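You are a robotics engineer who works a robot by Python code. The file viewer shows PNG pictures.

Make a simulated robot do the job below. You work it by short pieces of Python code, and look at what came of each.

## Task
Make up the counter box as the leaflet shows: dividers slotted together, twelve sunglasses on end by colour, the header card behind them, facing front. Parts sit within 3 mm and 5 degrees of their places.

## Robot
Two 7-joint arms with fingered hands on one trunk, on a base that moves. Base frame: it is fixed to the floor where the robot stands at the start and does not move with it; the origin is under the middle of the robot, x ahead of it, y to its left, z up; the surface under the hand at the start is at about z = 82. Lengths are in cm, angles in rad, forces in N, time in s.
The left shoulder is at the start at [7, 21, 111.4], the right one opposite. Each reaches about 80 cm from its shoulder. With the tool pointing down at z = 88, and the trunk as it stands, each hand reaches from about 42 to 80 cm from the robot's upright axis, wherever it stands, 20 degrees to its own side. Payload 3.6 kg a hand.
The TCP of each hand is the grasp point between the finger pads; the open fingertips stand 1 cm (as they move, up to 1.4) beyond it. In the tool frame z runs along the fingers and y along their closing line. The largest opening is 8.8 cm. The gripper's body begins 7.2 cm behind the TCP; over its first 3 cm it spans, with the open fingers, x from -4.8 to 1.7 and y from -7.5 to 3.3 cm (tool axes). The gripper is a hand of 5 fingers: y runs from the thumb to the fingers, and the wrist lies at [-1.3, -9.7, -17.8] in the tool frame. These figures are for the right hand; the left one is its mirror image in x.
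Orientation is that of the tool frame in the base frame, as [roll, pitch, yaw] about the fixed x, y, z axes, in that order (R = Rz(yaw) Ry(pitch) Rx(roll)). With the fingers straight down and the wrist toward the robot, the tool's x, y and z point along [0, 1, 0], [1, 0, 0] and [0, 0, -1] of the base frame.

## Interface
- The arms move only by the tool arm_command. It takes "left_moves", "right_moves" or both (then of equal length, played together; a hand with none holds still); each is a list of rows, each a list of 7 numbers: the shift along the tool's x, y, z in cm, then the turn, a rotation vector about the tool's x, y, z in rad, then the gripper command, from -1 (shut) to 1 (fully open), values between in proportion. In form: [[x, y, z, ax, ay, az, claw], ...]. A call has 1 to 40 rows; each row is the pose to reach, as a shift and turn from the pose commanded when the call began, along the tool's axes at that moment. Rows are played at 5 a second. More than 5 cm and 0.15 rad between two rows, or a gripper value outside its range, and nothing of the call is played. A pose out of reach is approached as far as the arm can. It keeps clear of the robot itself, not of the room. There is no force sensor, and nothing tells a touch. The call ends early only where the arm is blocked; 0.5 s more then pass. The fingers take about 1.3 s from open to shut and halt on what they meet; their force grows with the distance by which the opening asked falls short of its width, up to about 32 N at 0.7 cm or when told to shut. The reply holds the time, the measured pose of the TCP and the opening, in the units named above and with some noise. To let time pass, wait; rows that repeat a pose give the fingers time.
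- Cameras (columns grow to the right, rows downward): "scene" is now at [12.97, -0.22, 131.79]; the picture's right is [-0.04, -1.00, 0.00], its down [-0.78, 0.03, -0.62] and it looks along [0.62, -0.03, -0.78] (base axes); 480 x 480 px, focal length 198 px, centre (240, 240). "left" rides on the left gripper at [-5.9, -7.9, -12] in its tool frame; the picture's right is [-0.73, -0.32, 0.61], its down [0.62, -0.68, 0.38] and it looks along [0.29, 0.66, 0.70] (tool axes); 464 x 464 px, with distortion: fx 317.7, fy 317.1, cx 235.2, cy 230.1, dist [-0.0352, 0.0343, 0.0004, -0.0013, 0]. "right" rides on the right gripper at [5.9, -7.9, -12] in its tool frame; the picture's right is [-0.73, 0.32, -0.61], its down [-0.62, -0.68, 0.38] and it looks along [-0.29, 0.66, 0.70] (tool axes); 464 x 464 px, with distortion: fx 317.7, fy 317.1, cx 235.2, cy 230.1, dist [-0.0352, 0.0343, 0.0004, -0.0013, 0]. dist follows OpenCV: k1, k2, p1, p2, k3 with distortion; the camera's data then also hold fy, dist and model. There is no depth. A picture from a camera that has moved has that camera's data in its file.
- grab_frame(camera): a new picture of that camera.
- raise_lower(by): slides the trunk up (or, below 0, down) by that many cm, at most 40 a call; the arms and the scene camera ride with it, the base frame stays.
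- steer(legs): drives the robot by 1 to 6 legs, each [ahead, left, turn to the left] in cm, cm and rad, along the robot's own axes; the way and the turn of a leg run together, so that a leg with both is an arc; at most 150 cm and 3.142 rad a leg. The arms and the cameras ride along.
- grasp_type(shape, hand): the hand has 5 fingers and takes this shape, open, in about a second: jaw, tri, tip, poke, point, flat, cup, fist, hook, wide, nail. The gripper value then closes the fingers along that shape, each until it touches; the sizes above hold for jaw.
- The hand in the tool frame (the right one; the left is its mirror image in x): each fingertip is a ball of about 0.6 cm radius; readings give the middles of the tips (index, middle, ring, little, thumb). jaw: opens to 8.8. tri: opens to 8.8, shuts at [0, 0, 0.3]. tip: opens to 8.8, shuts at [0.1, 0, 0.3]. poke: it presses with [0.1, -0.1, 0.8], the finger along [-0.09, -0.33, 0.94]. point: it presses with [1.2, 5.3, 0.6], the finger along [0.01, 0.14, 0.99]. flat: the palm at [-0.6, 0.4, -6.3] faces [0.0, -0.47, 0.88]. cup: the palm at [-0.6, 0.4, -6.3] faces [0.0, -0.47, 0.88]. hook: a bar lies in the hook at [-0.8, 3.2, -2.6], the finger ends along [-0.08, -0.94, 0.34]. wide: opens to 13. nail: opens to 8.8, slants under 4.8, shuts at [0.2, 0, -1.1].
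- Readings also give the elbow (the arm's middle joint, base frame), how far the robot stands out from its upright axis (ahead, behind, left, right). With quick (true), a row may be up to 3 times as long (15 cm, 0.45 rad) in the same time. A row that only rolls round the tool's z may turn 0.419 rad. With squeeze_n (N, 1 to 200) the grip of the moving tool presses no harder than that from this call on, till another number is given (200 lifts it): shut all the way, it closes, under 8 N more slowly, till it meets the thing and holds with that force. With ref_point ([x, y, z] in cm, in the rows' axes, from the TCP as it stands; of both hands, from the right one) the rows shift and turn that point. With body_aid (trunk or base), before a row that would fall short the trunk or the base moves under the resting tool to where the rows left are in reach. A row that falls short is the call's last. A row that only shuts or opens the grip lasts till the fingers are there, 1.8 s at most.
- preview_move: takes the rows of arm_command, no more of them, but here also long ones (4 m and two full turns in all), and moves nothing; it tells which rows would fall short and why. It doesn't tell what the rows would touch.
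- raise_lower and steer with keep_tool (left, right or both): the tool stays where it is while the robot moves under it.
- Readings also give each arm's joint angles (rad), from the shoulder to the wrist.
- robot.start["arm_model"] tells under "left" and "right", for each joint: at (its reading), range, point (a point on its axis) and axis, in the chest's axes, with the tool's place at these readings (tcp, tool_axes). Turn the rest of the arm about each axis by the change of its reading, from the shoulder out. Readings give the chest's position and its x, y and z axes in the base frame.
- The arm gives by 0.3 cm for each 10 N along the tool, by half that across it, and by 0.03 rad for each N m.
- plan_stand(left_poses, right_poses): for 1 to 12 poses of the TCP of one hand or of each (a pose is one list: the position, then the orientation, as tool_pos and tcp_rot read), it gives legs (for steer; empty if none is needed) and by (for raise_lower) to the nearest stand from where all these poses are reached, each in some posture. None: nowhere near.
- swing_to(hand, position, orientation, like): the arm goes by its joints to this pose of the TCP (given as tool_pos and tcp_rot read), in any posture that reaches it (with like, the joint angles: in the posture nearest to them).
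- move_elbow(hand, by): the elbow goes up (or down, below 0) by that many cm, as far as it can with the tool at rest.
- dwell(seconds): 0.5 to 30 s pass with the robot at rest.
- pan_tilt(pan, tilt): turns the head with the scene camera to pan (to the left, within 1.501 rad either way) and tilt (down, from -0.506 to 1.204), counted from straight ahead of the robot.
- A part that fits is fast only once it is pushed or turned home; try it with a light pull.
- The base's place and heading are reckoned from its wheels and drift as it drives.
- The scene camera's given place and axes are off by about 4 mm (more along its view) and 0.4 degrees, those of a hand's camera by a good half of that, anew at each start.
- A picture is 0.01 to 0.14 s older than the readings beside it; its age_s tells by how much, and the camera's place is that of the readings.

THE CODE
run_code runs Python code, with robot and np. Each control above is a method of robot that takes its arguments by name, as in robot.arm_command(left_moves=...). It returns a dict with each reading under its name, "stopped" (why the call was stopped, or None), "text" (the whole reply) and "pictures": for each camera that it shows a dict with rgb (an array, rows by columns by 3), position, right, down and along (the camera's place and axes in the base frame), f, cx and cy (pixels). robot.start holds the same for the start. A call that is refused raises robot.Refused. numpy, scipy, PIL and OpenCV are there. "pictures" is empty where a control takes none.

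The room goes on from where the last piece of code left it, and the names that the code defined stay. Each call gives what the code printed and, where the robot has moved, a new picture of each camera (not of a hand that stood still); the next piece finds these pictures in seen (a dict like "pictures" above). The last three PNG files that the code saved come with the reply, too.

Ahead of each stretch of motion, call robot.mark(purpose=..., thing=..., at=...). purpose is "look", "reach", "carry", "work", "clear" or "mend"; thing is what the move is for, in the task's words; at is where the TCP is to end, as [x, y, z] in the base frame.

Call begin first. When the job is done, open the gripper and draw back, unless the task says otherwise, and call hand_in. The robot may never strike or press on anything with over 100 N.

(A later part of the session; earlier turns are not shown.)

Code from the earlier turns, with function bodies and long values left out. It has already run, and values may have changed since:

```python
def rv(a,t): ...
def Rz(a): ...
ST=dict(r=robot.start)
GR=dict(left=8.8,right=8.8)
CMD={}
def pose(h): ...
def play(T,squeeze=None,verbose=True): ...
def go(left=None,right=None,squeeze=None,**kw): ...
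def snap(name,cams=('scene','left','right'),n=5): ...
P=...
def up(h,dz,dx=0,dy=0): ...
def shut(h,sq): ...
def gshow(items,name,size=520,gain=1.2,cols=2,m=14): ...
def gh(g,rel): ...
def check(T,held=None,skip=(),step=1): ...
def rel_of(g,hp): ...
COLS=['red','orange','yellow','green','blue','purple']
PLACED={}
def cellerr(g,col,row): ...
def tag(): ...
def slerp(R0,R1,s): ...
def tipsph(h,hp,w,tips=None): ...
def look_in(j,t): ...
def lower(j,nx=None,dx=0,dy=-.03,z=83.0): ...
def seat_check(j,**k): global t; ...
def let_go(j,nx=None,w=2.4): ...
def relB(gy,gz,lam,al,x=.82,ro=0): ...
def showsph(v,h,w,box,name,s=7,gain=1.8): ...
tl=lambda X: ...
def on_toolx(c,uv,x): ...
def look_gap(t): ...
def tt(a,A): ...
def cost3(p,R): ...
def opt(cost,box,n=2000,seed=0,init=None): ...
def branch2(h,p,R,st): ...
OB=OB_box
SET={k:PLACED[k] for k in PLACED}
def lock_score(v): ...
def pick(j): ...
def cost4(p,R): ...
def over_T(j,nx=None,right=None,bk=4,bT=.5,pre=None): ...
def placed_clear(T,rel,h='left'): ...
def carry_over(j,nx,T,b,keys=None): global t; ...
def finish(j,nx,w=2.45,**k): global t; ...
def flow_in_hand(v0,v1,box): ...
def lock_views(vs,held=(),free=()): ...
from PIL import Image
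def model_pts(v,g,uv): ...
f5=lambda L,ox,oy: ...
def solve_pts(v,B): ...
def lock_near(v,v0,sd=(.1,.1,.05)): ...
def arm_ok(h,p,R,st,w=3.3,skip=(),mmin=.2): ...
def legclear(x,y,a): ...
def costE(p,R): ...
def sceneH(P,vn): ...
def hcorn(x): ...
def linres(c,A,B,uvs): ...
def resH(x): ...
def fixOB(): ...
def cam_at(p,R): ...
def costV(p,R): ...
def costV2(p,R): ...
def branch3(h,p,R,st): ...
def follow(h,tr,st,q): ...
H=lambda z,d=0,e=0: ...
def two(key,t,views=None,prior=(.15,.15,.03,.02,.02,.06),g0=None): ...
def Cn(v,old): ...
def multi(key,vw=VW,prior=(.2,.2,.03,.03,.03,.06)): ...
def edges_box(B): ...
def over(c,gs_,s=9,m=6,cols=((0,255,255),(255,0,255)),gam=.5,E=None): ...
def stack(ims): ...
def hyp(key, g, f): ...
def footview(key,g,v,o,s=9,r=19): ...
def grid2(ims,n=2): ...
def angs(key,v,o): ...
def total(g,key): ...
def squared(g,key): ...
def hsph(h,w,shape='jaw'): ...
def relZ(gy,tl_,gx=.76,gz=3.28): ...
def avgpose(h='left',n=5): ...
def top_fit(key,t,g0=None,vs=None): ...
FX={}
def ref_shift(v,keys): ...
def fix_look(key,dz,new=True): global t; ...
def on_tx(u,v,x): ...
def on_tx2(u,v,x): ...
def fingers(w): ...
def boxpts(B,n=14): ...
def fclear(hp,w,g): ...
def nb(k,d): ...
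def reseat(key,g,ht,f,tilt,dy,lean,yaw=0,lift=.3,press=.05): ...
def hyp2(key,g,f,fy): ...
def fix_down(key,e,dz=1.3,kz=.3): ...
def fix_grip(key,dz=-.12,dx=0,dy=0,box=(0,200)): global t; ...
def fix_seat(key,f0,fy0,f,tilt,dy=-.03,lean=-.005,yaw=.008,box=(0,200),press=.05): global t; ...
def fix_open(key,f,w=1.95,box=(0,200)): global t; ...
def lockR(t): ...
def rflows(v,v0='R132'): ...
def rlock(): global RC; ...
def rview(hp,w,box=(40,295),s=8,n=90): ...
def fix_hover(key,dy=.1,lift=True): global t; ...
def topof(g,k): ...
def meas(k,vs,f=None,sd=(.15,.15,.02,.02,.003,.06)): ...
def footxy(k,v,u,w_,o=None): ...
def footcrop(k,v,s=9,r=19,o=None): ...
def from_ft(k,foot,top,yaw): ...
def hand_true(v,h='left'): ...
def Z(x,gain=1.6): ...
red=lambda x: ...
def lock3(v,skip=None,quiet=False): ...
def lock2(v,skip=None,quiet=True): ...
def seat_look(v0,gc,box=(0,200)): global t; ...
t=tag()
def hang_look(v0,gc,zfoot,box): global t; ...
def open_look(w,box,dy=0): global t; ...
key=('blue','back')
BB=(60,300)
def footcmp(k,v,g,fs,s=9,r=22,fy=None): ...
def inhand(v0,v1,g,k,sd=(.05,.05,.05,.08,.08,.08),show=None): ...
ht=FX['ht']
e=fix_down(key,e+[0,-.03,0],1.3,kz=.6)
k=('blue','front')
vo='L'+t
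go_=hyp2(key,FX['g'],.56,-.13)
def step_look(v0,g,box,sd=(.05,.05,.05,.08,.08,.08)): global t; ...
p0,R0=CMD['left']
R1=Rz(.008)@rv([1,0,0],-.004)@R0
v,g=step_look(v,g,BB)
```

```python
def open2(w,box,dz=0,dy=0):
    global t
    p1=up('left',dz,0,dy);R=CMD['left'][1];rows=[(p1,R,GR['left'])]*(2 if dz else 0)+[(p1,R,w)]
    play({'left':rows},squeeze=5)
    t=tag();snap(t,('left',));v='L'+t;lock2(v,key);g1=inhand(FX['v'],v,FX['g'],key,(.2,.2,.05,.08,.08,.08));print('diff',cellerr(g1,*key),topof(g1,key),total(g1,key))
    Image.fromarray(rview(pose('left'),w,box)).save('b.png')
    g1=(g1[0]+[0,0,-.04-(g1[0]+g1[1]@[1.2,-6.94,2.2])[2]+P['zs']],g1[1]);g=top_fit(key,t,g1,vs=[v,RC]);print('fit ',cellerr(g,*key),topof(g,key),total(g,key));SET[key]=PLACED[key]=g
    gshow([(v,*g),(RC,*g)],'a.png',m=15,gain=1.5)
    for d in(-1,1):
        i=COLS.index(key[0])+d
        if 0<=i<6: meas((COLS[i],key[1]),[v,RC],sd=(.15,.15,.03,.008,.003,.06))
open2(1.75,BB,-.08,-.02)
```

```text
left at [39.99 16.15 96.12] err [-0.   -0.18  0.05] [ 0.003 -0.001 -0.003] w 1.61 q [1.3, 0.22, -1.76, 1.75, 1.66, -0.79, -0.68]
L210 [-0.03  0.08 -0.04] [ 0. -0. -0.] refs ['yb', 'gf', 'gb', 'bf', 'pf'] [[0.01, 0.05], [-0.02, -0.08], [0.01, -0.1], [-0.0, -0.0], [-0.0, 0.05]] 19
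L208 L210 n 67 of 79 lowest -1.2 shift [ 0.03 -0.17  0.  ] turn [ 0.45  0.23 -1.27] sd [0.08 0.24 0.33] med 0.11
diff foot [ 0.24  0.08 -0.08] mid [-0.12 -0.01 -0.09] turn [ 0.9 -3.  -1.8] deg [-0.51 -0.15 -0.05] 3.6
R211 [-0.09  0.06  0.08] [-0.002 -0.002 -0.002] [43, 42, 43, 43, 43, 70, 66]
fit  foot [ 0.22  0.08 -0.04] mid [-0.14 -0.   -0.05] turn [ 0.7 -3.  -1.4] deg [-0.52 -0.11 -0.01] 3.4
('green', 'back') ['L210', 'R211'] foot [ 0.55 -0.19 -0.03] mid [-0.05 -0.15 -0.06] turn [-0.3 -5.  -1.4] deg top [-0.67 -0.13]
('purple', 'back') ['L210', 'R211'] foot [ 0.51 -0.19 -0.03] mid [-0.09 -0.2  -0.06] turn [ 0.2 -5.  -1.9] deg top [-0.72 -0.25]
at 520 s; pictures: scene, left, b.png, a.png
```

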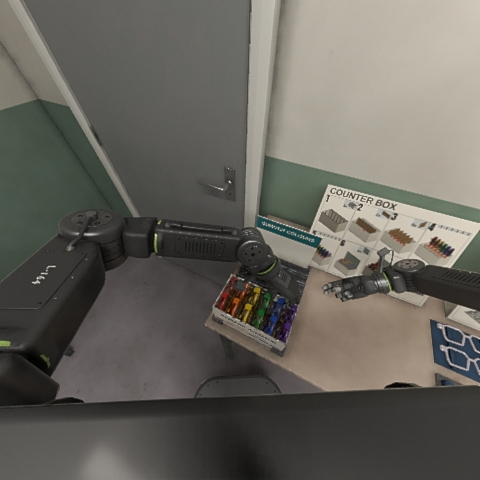

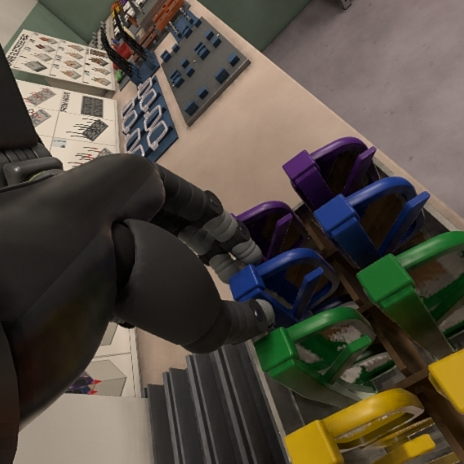

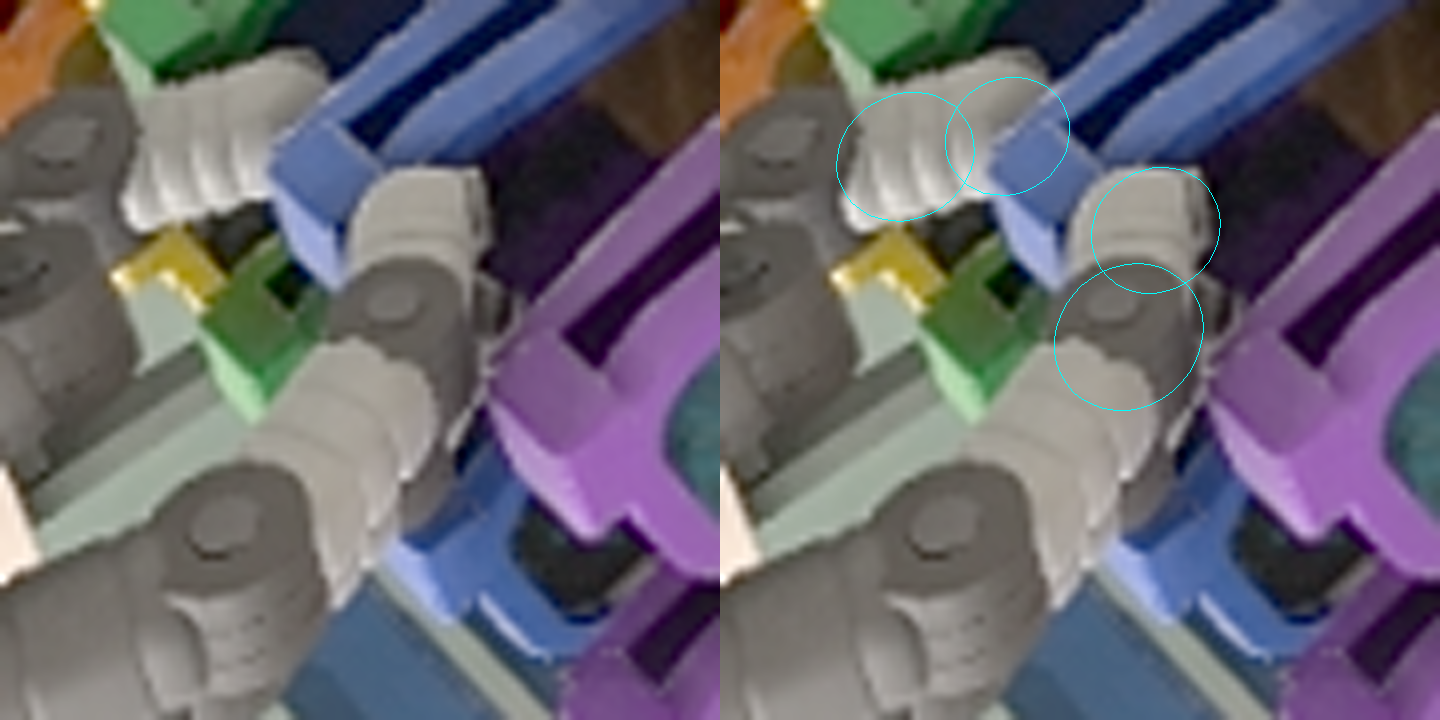

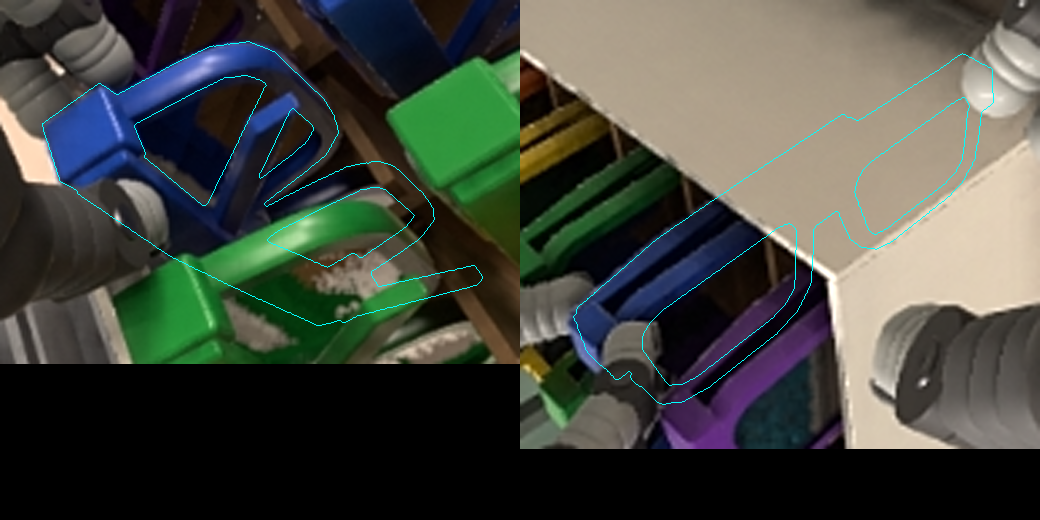

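```python
key=('purple','back');relY=relZ(6.82,-.025,.82,3.33);PB=(95,345)
SET[key]=PLACED[key]=hyp2(key,meas(key,['L210','R211'],sd=(.15,.15,.03,.008,.003,.06)),.56,-.17)
hp=gh(SET[key],relY);check({'left':[(hp[0]+[0,0,1.3],hp[1],2.1),(hp[0]+[.3,0,0],rv([0,1,0],.085)@hp[1],2.1)]},skip=tuple(OB))
e=fix_hover(key,dy=.1);v='L'+t;rlock()
k=('blue','back');gb_=top_fit(k,None,vs=[v]);print(cellerr(gb_,*k),topof(gb_,k));k2=('green','back');gg=top_fit(k2,None,vs=[v]);print(cellerr(gg,*k2),topof(gg,k2))
Image.fromarray(np.vstack([footcmp(k,v,gb_,(.15,.3,.45,.6),fy=0),footcmp(k2,v,gg,(.15,.3,.45,.6),fy=-.1)])).save('b.png')
```

```text
('purple', 'back') ['L210', 'R211'] foot [ 0.51 -0.19 -0.03] mid [-0.09 -0.2  -0.06] turn [ 0.2 -5.  -1.9] deg top [-0.72 -0.25]
2 rows {'left env': (99, '', 0), 'left margin': (0.49, '', 1), 'hands': (7.54, '', 1)}
clear 0.49
left at [39.86 12.45 97.53] err [ 0.07 -0.07  0.04] [ 0.    -0.001  0.001] w 1.92 q [1.35, 0.13, -1.79, 1.8, 1.5, -0.74, -0.48]
L212 [ 0.06 -0.01 -0.01] [-0.001  0.     0.   ] refs ['bf', 'bb', 'pf'] [[0.07, -0.07], [-0.01, 0.13], [-0.04, -0.01]] 15
('purple', 'back') foot [ 0.54 -0.26 -0.03] mid [-0.08 -0.27 -0.06] turn [ 0.1 -5.2 -0.2] deg
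to go [ 0.02  0.03 -0.05] true-cmd [ 0.11 -0.16  0.05] turn [-0.001  0.001 -0.001]
R213 [-0.08  0.08  0.07] [-0.002 -0.001 -0.003] [48, 48, 42, 75, 69, 75, 75]
foot [ 0.19  0.1  -0.04] mid [-0.17  0.06 -0.05] turn [ 0.3 -3.  -0.1] deg [-0.54  0.02 -0.01]
foot [ 0.56 -0.27 -0.03] mid [-0.05 -0.19 -0.06] turn [-0.6 -5.1 -1.6] deg [-0.68 -0.13  0.01]
at 522 s; pictures: scene, left, a.png, b.png
```

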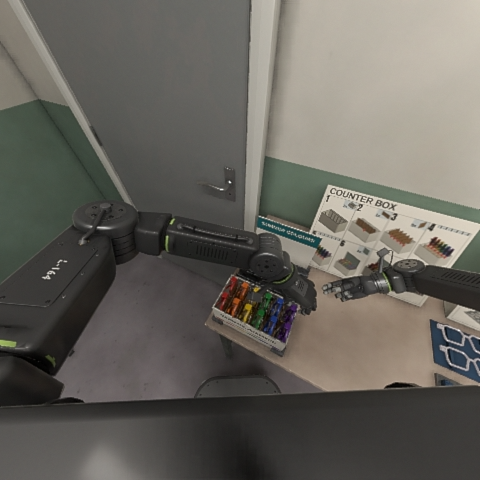

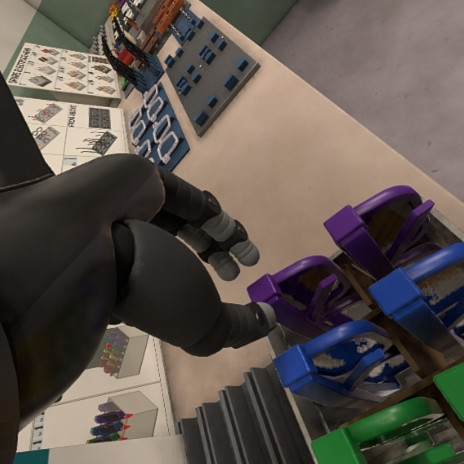

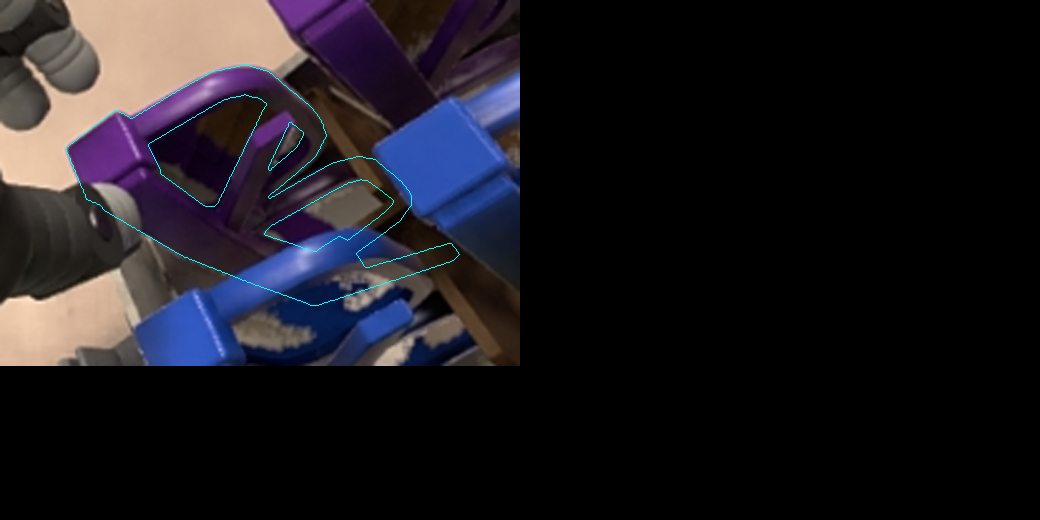

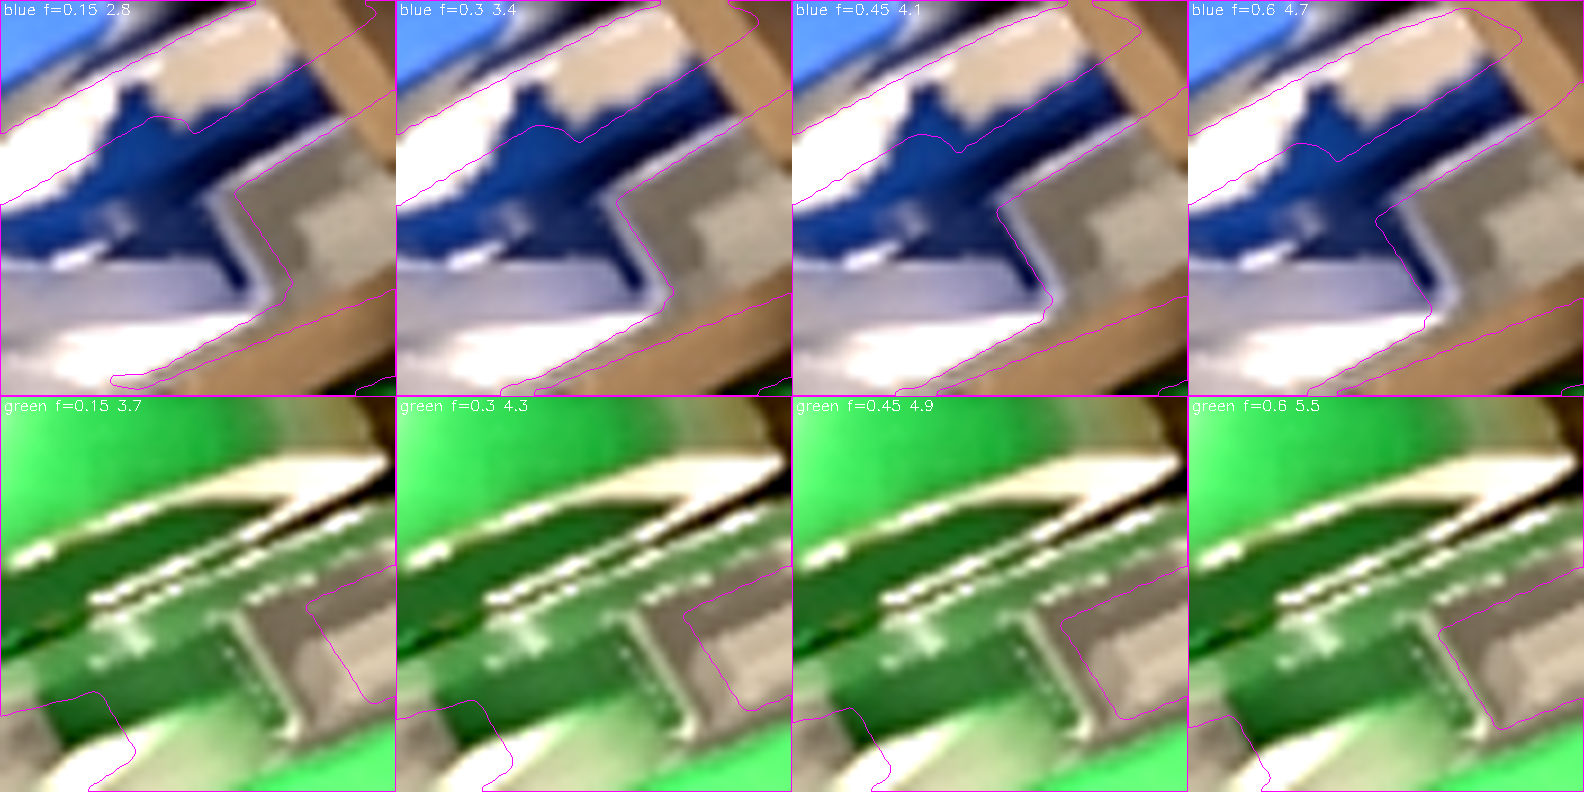

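```python
SET[k]=PLACED[k]=hyp2(k,gb_,.3,0);SET[k2]=PLACED[k2]=hyp2(k2,gg,.58,-.2)
ht=FX['ht'];hp=(ht[0]+e+[0,0,-1.3],ht[1]);print([fclear(hp,1.95,g_) for g_ in(nb(key,-1),FX['g'])])
e=fix_down(key,e,1.3,kz=.6)
Image.fromarray(rview(pose('left'),2.,PB)).save('b.png')
```

```text
[(4.03, 0.39), (0.13, 0.21)]
left at [39.81 12.32 96.07] err [ 0.01 -0.22 -0.09] [ 0.    -0.001  0.001] w 1.92 q [1.32, 0.12, -1.8, 1.78, 1.49, -0.72, -0.51]
L214 [-0.   -0.07  0.07] [-0.001 -0.001  0.001] refs ['bf', 'pf'] [[0.04, -0.01], [-0.09, 0.05]] 2
('purple', 'back') foot [ 0.49 -0.18 -0.03] mid [-0.14 -0.2  -0.06] turn [ 0.2 -5.2 -0.7] deg
to go [-0.05  0.09  0.04] true-cmd [ 0.11 -0.19 -0.01] turn [-0.001  0.002 -0.001]
[0.73 6.77 3.38] [(4.05, 0.4), (0.2, 0.09)] [[-0.66, 1.66, 0.36], [0.61, 1.58, 0.2], [2.18, -0.59, -4.72], [3.12, -0.72, -5.15], [0.01, -1.69, 0.17]]
R215 [-0.04 -0.02  0.  ] [ 0.    -0.001  0.   ] [37, 37, 37, 37, 37, 37, 37]
at 523 s; pictures: scene, left, a.png, b.png
```

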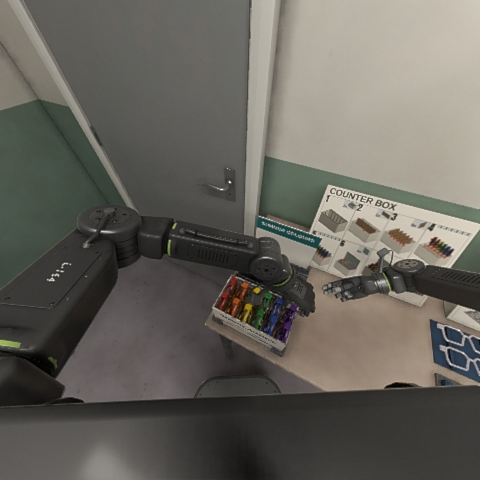

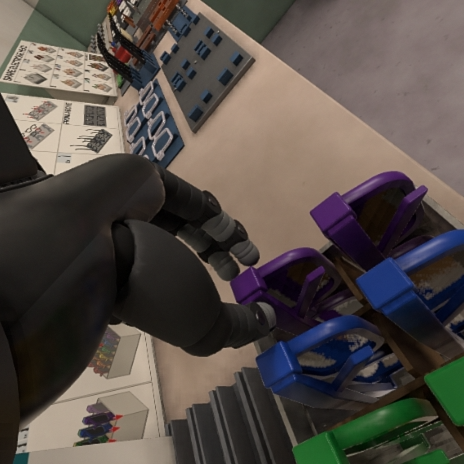

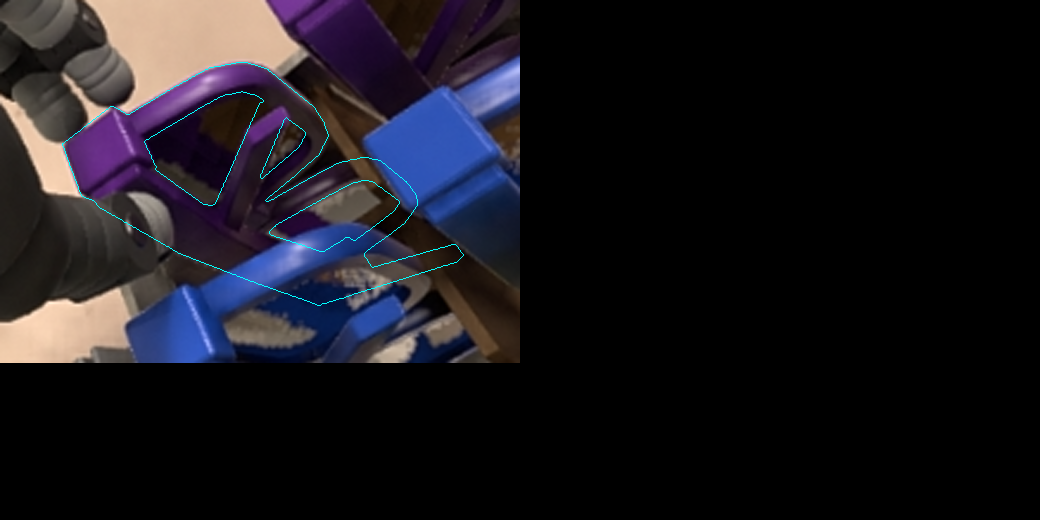

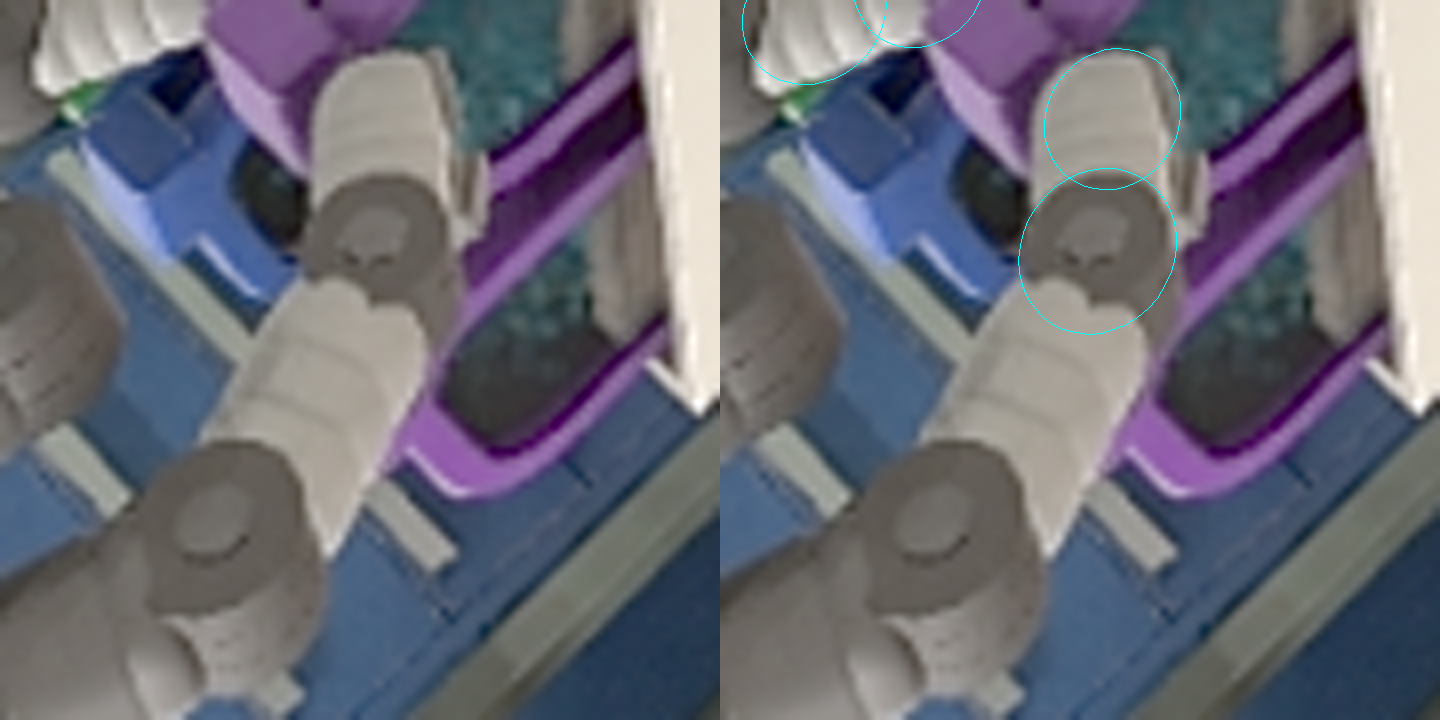

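```python
PB=(80,320);vo='L'+t;go_=hyp2(key,FX['g'],.57,-.2);print(cellerr(go_,*key),topof(go_,key))
shut('left',5)
v,g=step_look(vo,go_,PB,(.15,.15,.08,.08,.08,.08))
if abs(topof(g,key)[1]+.2)<.2:
    p0,R0=CMD['left'];R1=Rz(.02)@rv([0,1,0],.086)@R0;dy=float(-.0-topof(g,key)[1])
    go(left=[dict(p=p0+[.08,dy*.3,.42],R=R0,v=2),dict(p=p0+[.24,dy,.42],R=R1,v=1.5,om=.14)],win=.2)
    v,g=step_look(v,g,PB)
```

```text
foot [ 0.57 -0.2  -0.03] mid [-0.1  -0.21 -0.06] turn [ 0.1 -5.5 -0.7] deg [-0.78 -0.23  0.01]
left at [39.81 12.33 96.07] err [ 0.01 -0.21 -0.09] [-0.001 -0.001  0.002] w 1.2 q [1.32, 0.12, -1.8, 1.78, 1.49, -0.72, -0.5]
L216 [ 0.06 -0.11  0.06] [-0.    -0.001  0.   ] refs ['bf', 'bb', 'pf'] [[0.08, -0.06], [-0.0, 0.03], [-0.04, -0.0]] 7
L214 L216 n 84 of 98 lowest -3.2 shift [ 0.01 -0.03  0.05] turn [-0.26  0.02 -1.22] sd [0.09 0.13 0.26] med 0.13
diff foot [ 0.63 -0.33 -0.01] mid [-0.03 -0.29 -0.04] turn [-0.2 -5.5 -1.9] deg [-0.71 -0.29  0.03] 5.8
R217 [-0.09  0.06  0.08] [-0.002 -0.002 -0.002] [39, 40, 68, 40, 39, 69, 68]
fit  foot [ 0.6  -0.29 -0.01] mid [-0.06 -0.27 -0.04] turn [-0.2 -5.5 -1.1] deg [-0.73 -0.26  0.03] hand [39.96 12.32 96.13] [0.76 6.73 3.36] [[-0.74, 0.98, 0.41], [0.77, 1.24, 0.34]]
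left at [40.22 12.76 96.48] err [ 0.18 -0.07 -0.1 ] [-0.001 -0.005  0.001] w 0.96 q [1.31, 0.12, -1.77, 1.72, 1.61, -0.78, -0.55]
L218 [-0.03 -0.04 -0.05] [-0. -0.  0.] refs ['gb', 'bf', 'bb', 'pf'] [[-0.01, 0.02], [0.07, -0.08], [0.02, 0.0], [-0.01, 0.02]] 19
L216 L218 n 45 of 73 lowest -1.1 shift [-0.03  0.07 -0.01] turn [ 0.14 -2.25 -1.46] sd [0.14 0.48 0.6 ] med 0.26
diff foot [0.18 0.09 0.44] mid [-0.16  0.11  0.43] turn [-0.2 -2.8 -2.3] deg [-0.53  0.1   0.48] 3.6
R219 [-0.12  0.06  0.09] [-0.002 -0.001 -0.001] [49, 86, 84, 49, 84, 85, 86]
fit  foot [0.17 0.11 0.44] mid [-0.17  0.12  0.43] turn [-0.1 -2.8 -2.1] deg [-0.54  0.1   0.47] hand [40.18 12.63 96.57] [0.69 6.72 3.41] [[-0.77, 0.99, 0.4], [0.71, 1.12, 0.32]]
at 525 s; pictures: scene, left, b.png, a.png
```

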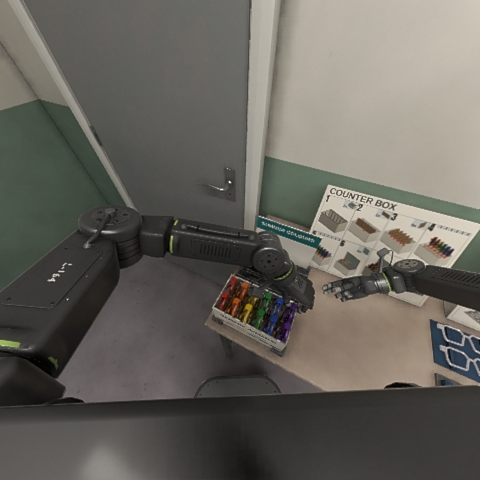

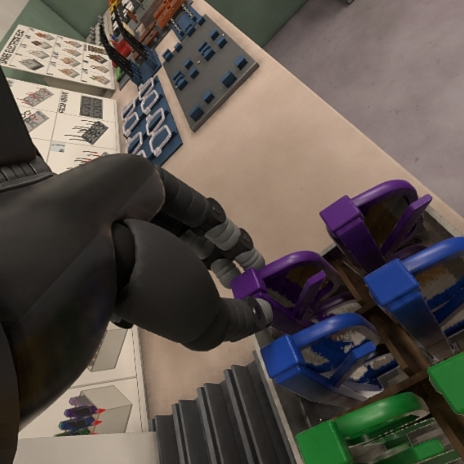

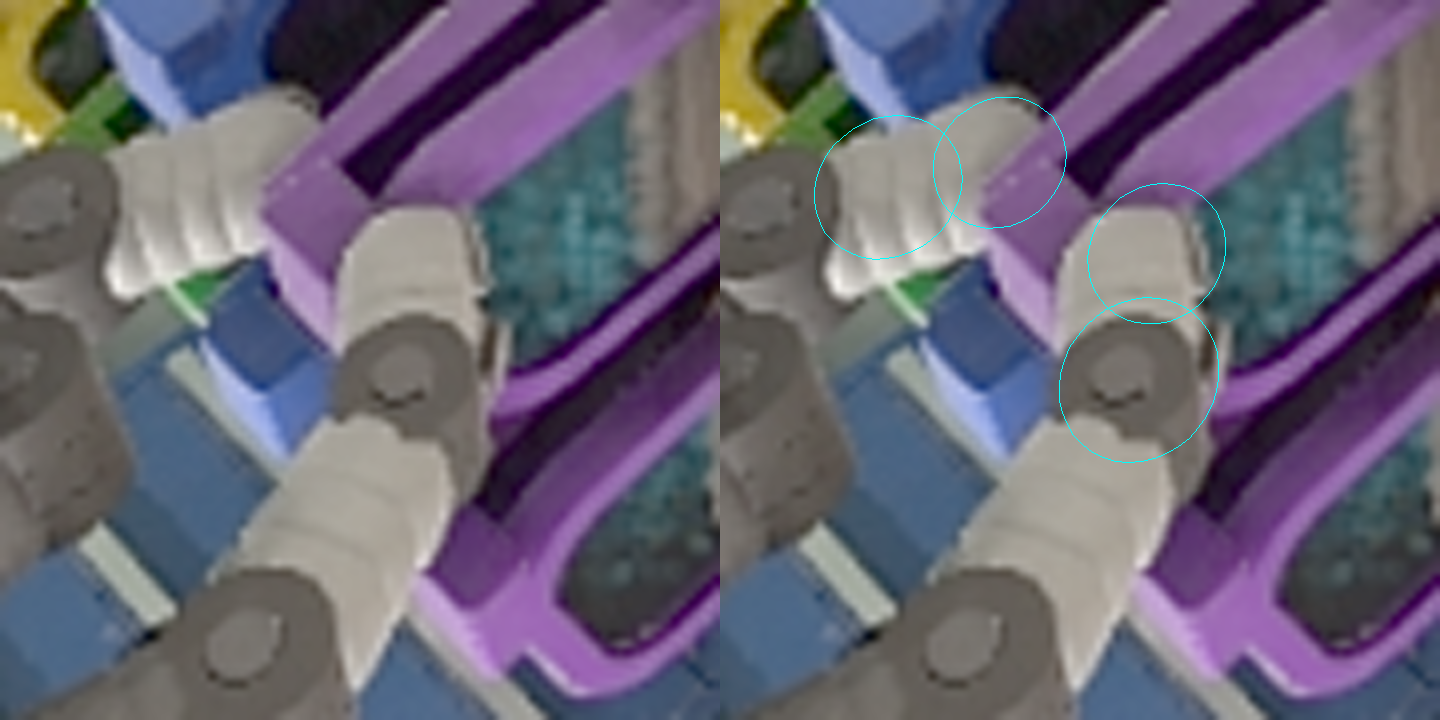

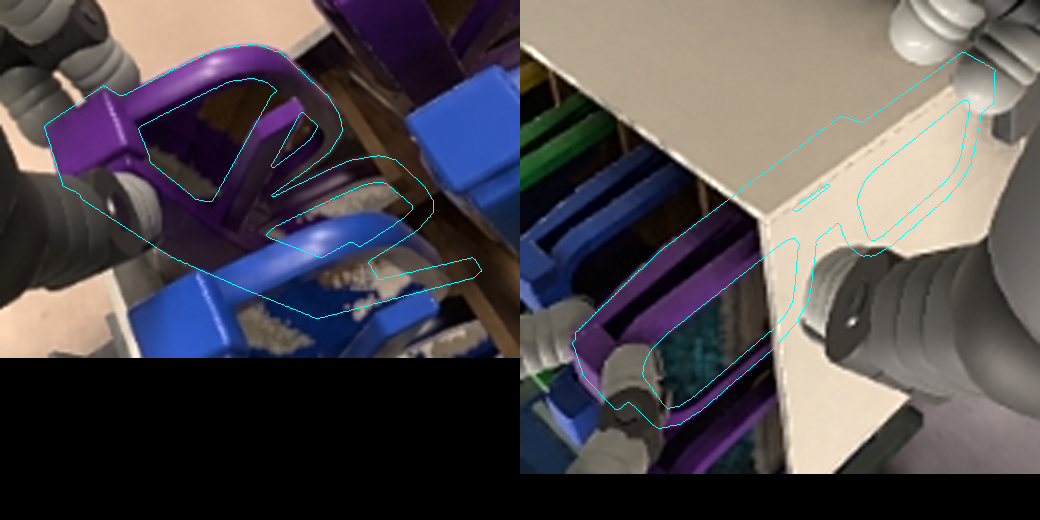

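```python
p0,R0=CMD['left'];R1=Rz(.045)@rv([0,1,0],.005)@R0
go(left=[dict(p=p0+[0.01,-.12,-.12],R=R1,v=1,om=.15),dict(p=p0+[0.01,-.12,-.55],R=R1,v=1)],win=.2)
v,g=step_look(v,g,PB)
for w_ in(1.2,1.5,1.7): print(w_,[fclear(FX['ht'],w_,g_) for g_ in(nb(key,-1),FX['g'])])
```

```text
left at [40.06 12.5  96.03] err [ 0.01 -0.21 -0.  ] [ 0.    -0.004  0.001] w 0.95 q [1.32, 0.11, -1.8, 1.73, 1.57, -0.74, -0.48]
L220 [ 0.02 -0.05  0.03] [-0.001 -0.     0.   ] refs ['bf', 'bb', 'pf'] [[0.04, -0.04], [0.01, 0.02], [-0.03, 0.02]] 16
L218 L220 n 67 of 91 lowest -1.1 shift [-0.   -0.03 -0.04] turn [-0.13 -0.55  1.14] sd [0.1  0.27 0.34] med 0.18
diff foot [ 0.18 -0.1   0.06] mid [-0.2  -0.08  0.05] turn [-0.2 -3.1  1.5] deg [-0.56 -0.03  0.1 ] 3.5
R221 [-0.11  0.06  0.08] [-0.002 -0.001 -0.002] [54, 54, 54, 54, 54, 91, 91]
fit  foot [ 0.17 -0.07  0.06] mid [-0.21 -0.06  0.05] turn [-0.2 -3.1  1.8] deg [-0.58 -0.01  0.1 ] hand [40.15 12.54 96.23] [0.71 6.76 3.41] [[-0.77, 0.99, 0.4], [0.71, 1.12, 0.32]]
1.2 [(3.45, 0.54), (-0.17, -0.27)]
1.5 [(3.6, 0.44), (-0.02, -0.12)]
1.7 [(3.7, 0.37), (0.08, -0.03)]
at 526 s; pictures: scene, left, b.png, a.png
```

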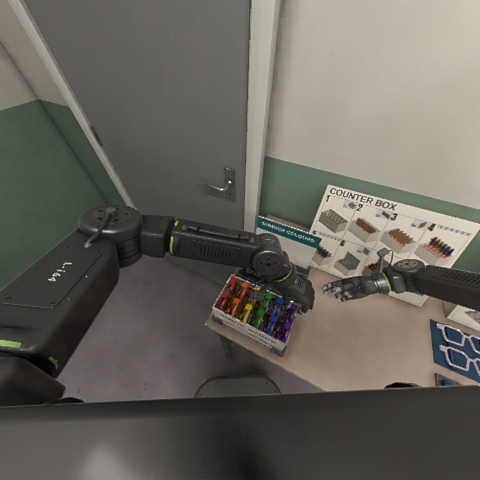

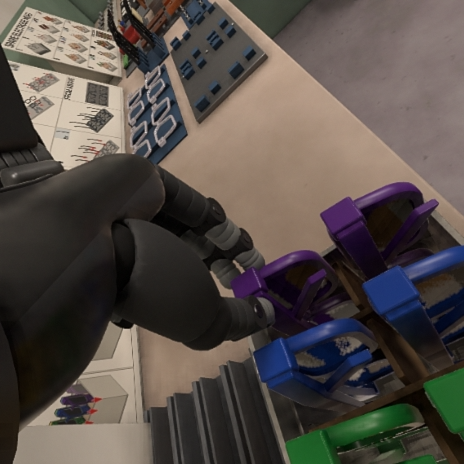

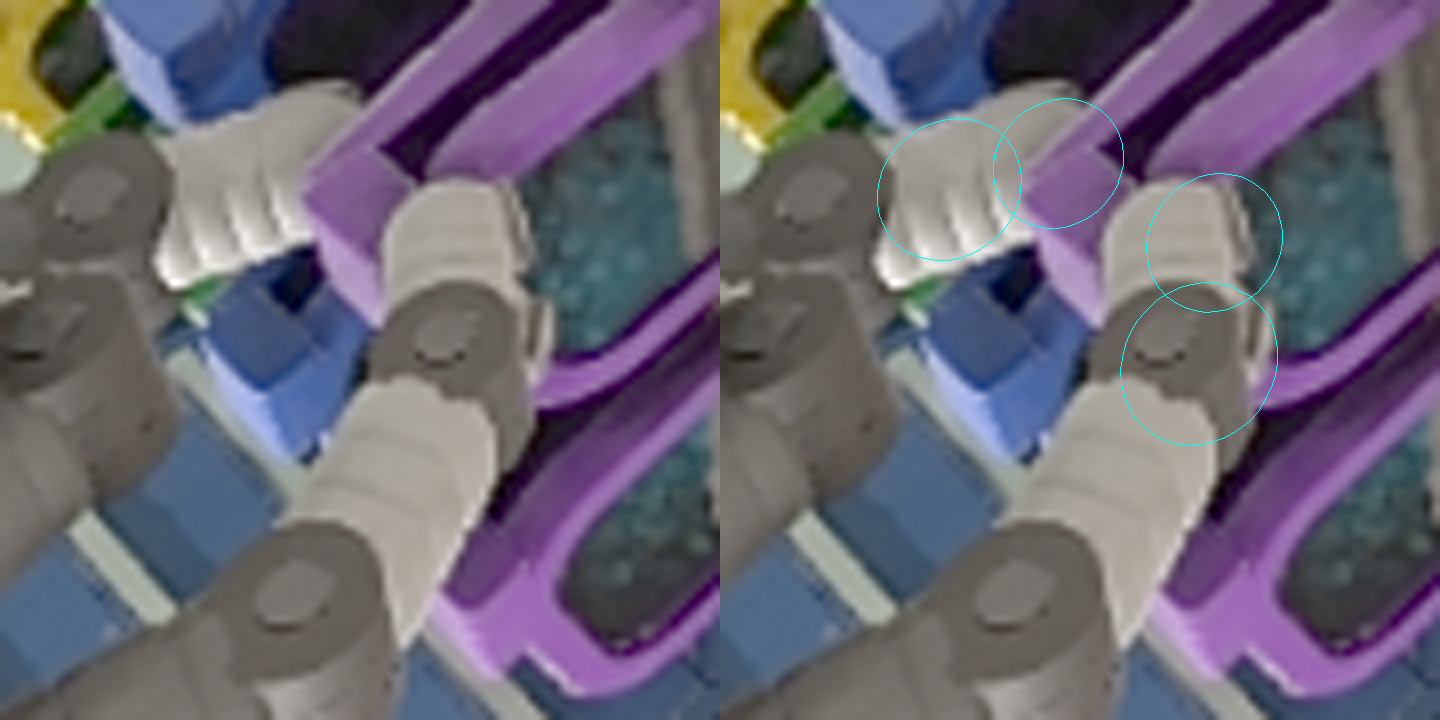

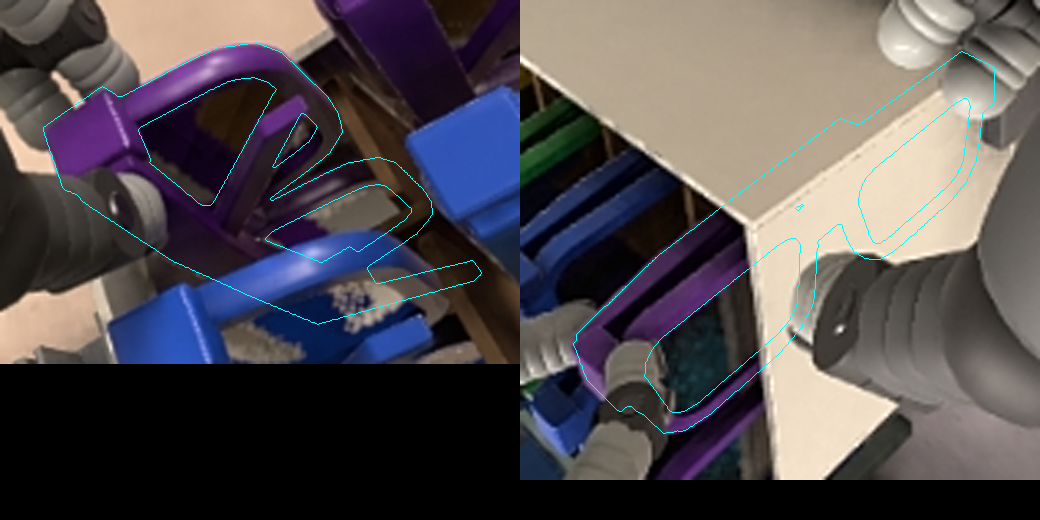

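```python
gz0=two(key,t,views=['L216','R217'],g0=hyp2(key,go_,.57,-.25),prior=(.15,.15,.15,.004,.004,.06));gz1=two(key,t,views=['L220','R221'],g0=g,prior=(.15,.15,.15,.004,.004,.06))
dz=topof(gz1,key)[2]-topof(gz0,key)[2];print(topof(gz0,key),topof(gz1,key),dz)
open2(1.85,PB,-float(np.clip(dz+.05,.05,.14)),0)
```

```text
('purple', 'back') foot [ 0.62 -0.27 -0.03] mid [-0.05 -0.26 -0.06] turn [-0.1 -5.5 -0.5] deg total 5.5
('purple', 'back') foot [ 0.15 -0.06  0.11] mid [-0.23 -0.04  0.1 ] turn [-0.2 -3.1  1.5] deg total 3.5
[-0.73 -0.26  0.02] [-0.6   0.01  0.15] 0.13
left at [40.19 12.59 95.84] err [ 0.14 -0.12 -0.05] [ 0.    -0.003  0.001] w 1.95 q [1.32, 0.11, -1.8, 1.72, 1.57, -0.74, -0.49]
L222 [-0.02 -0.02  0.08] [ 0. -0.  0.] refs ['bf', 'pf'] [[0.01, -0.03], [-0.01, 0.04]] 13
L220 L222 n 31 of 73 lowest -1.1 shift [ 0.06 -0.26  0.02] turn [ 0.77  1.08 -0.58] sd [0.15 0.47 0.9 ] med 0.21
diff foot [ 0.02 -0.15 -0.22] mid [-0.23 -0.21 -0.23] turn [ 0.5 -2.1  0.8] deg [-0.47 -0.25 -0.19] 2.3
R223 [-0.12  0.    0.09] [-0.001 -0.003  0.001] [42, 42, 42, 42, 42, 73, 42]
fit  foot [-0.01 -0.15 -0.04] mid [-0.26 -0.17 -0.04] turn [ 0.1 -2.1 -0.5] deg [-0.52 -0.19 -0.01] 2.1
('blue', 'back') ['L222', 'R223'] foot [ 0.35  0.   -0.05] mid [-0.07  0.03 -0.07] turn [-0.2 -3.5 -0.8] deg top [-0.5   0.05]
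at 528 s; pictures: scene, left, b.png, a.png
```

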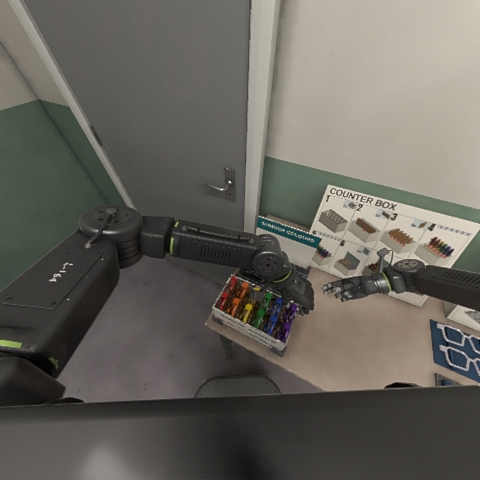

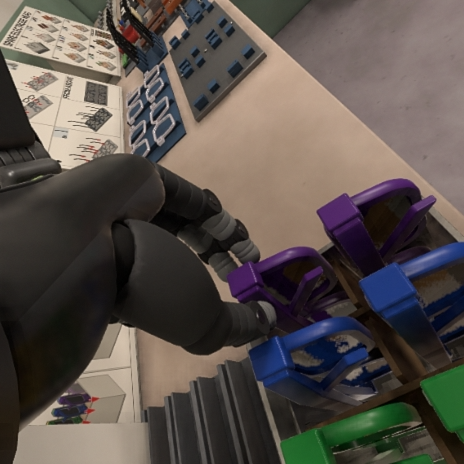

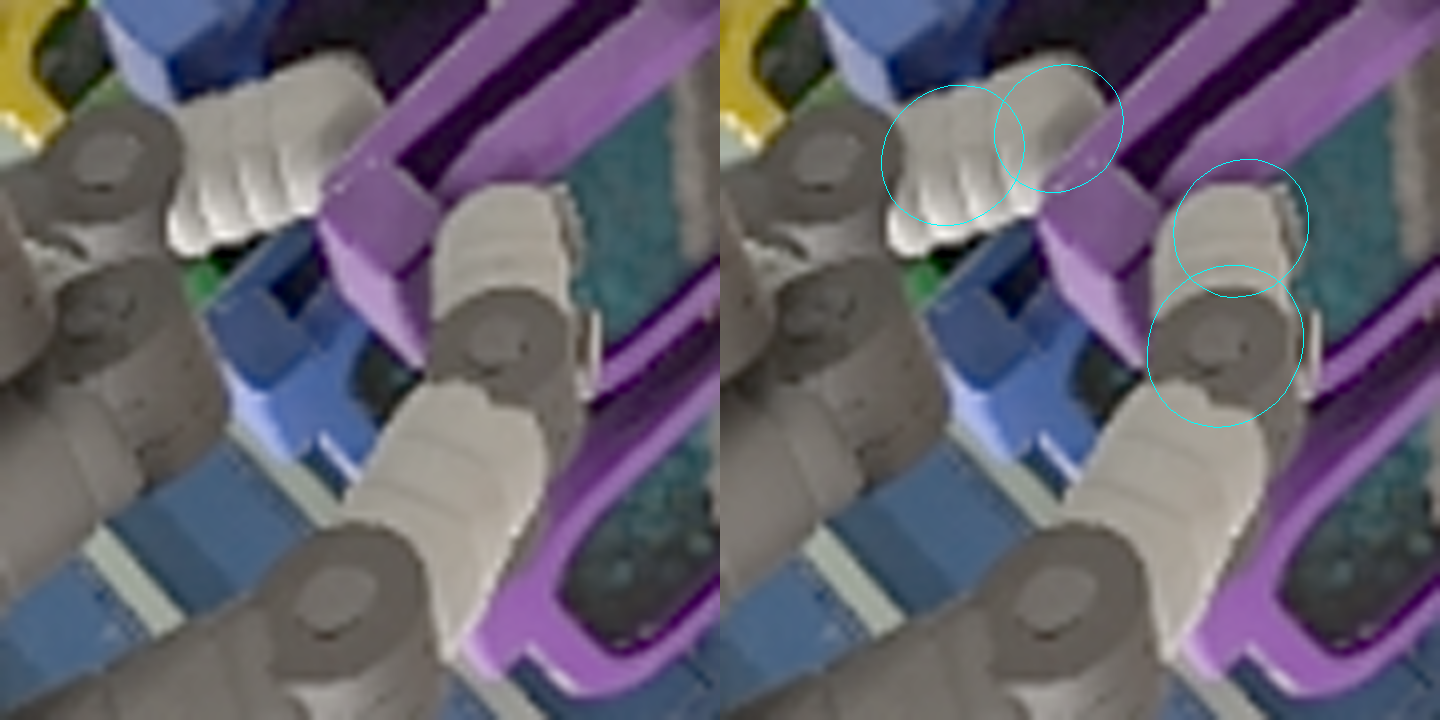

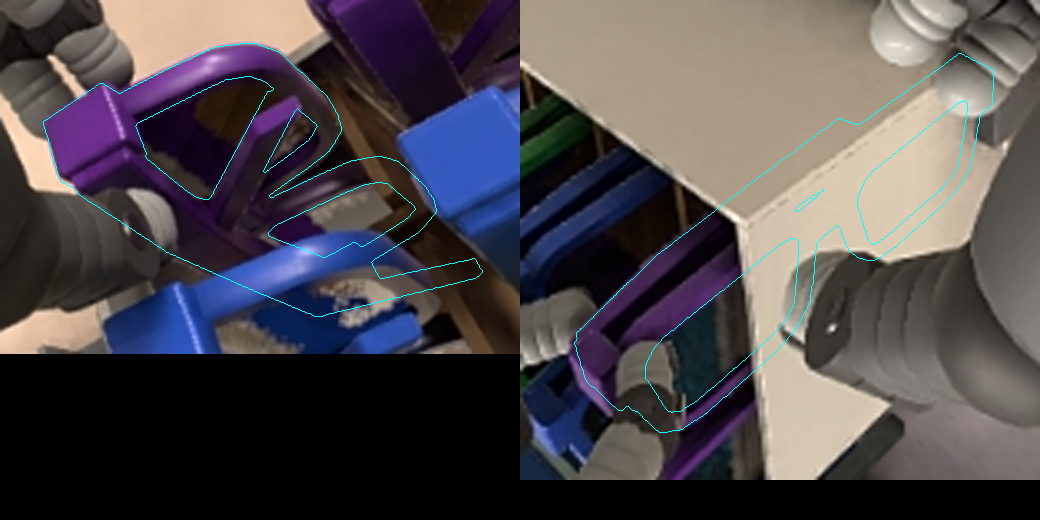

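```python
SET[key]=PLACED[key]=hyp2(key,SET[key],.15,-.12)
key=('green','back');relY=relZ(6.83,-.04,.80,3.33)
e=fix_hover(key,dy=.15);v='L'+t;rlock()
for k in[('yellow','back'),('green','back'),('blue','back'),('purple','back')]: meas(k,[v,RC],sd=(.15,.15,.03,.008,.003,.06))
ht=FX['ht']
for dy in(-.1,0,.1):
    hp=(ht[0]+e+[0,dy,-1.3],ht[1]);print(dy,[fclear(hp,ST['r']['left_width'],g_) for g_ in(nb(key,-1),FX['g'],nb(key,1))])
```

```text
clear 0.49
left at [40.   19.8  97.51] err [ 0.21 -0.07  0.  ] [-0.001 -0.    -0.   ] w 2.13 q [1.34, 0.34, -1.76, 1.84, 1.65, -0.77, -0.73]
L224 [-0.02 -0.06  0.08] [ 0. -0. -0.] refs ['ob', 'yf', 'yb', 'gf', 'bf', 'pf'] [[-0.03, 0.02], [-0.05, -0.15], [-0.01, 0.02], [-0.02, -0.03], [0.01, -0.04], [-0.0, 0.05]] 7
('green', 'back') foot [ 0.53 -0.14 -0.03] mid [-0.1  -0.11 -0.06] turn [-0.2 -5.1  1. ] deg
to go [-0.12  0.08 -0.04] true-cmd [ 0.21 -0.16  0.04] turn [-0.001 -0.002  0.001]
R225 [-0.12  0.05  0.09] [-0.002 -0.002 -0.001] [79, 48, 80, 48, 79, 80, 79]
('yellow', 'back') ['L224', 'R225'] foot [ 0.27 -0.25 -0.01] mid [-0.17 -0.23 -0.02] turn [-0.2 -3.6  2.5] deg top [-0.59 -0.16]
('green', 'back') ['L224', 'R225'] foot [ 0.52 -0.14 -0.03] mid [-0.1  -0.11 -0.05] turn [-0.3 -5.1  0.8] deg top [-0.72 -0.07]
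('blue', 'back') ['L224', 'R225'] foot [ 0.28  0.01 -0.03] mid [-0.13  0.03 -0.04] turn [-0.1 -3.4 -0.2] deg top [-0.55  0.04]
('purple', 'back') ['L224', 'R225'] foot [ 0.1  -0.12 -0.03] mid [-0.24 -0.14 -0.04] turn [ 0.1 -2.7 -1.7] deg top [-0.58 -0.18]
-0.1 [(3.82, 0.04), (0.33, 0.17), (-0.07, 3.63)]
0 [(3.72, -0.03), (0.24, 0.27), (-0.01, 3.73)]
0.1 [(3.62, -0.1), (0.14, 0.37), (0.06, 3.82)]
at 530 s; pictures: scene, left, a.png
```

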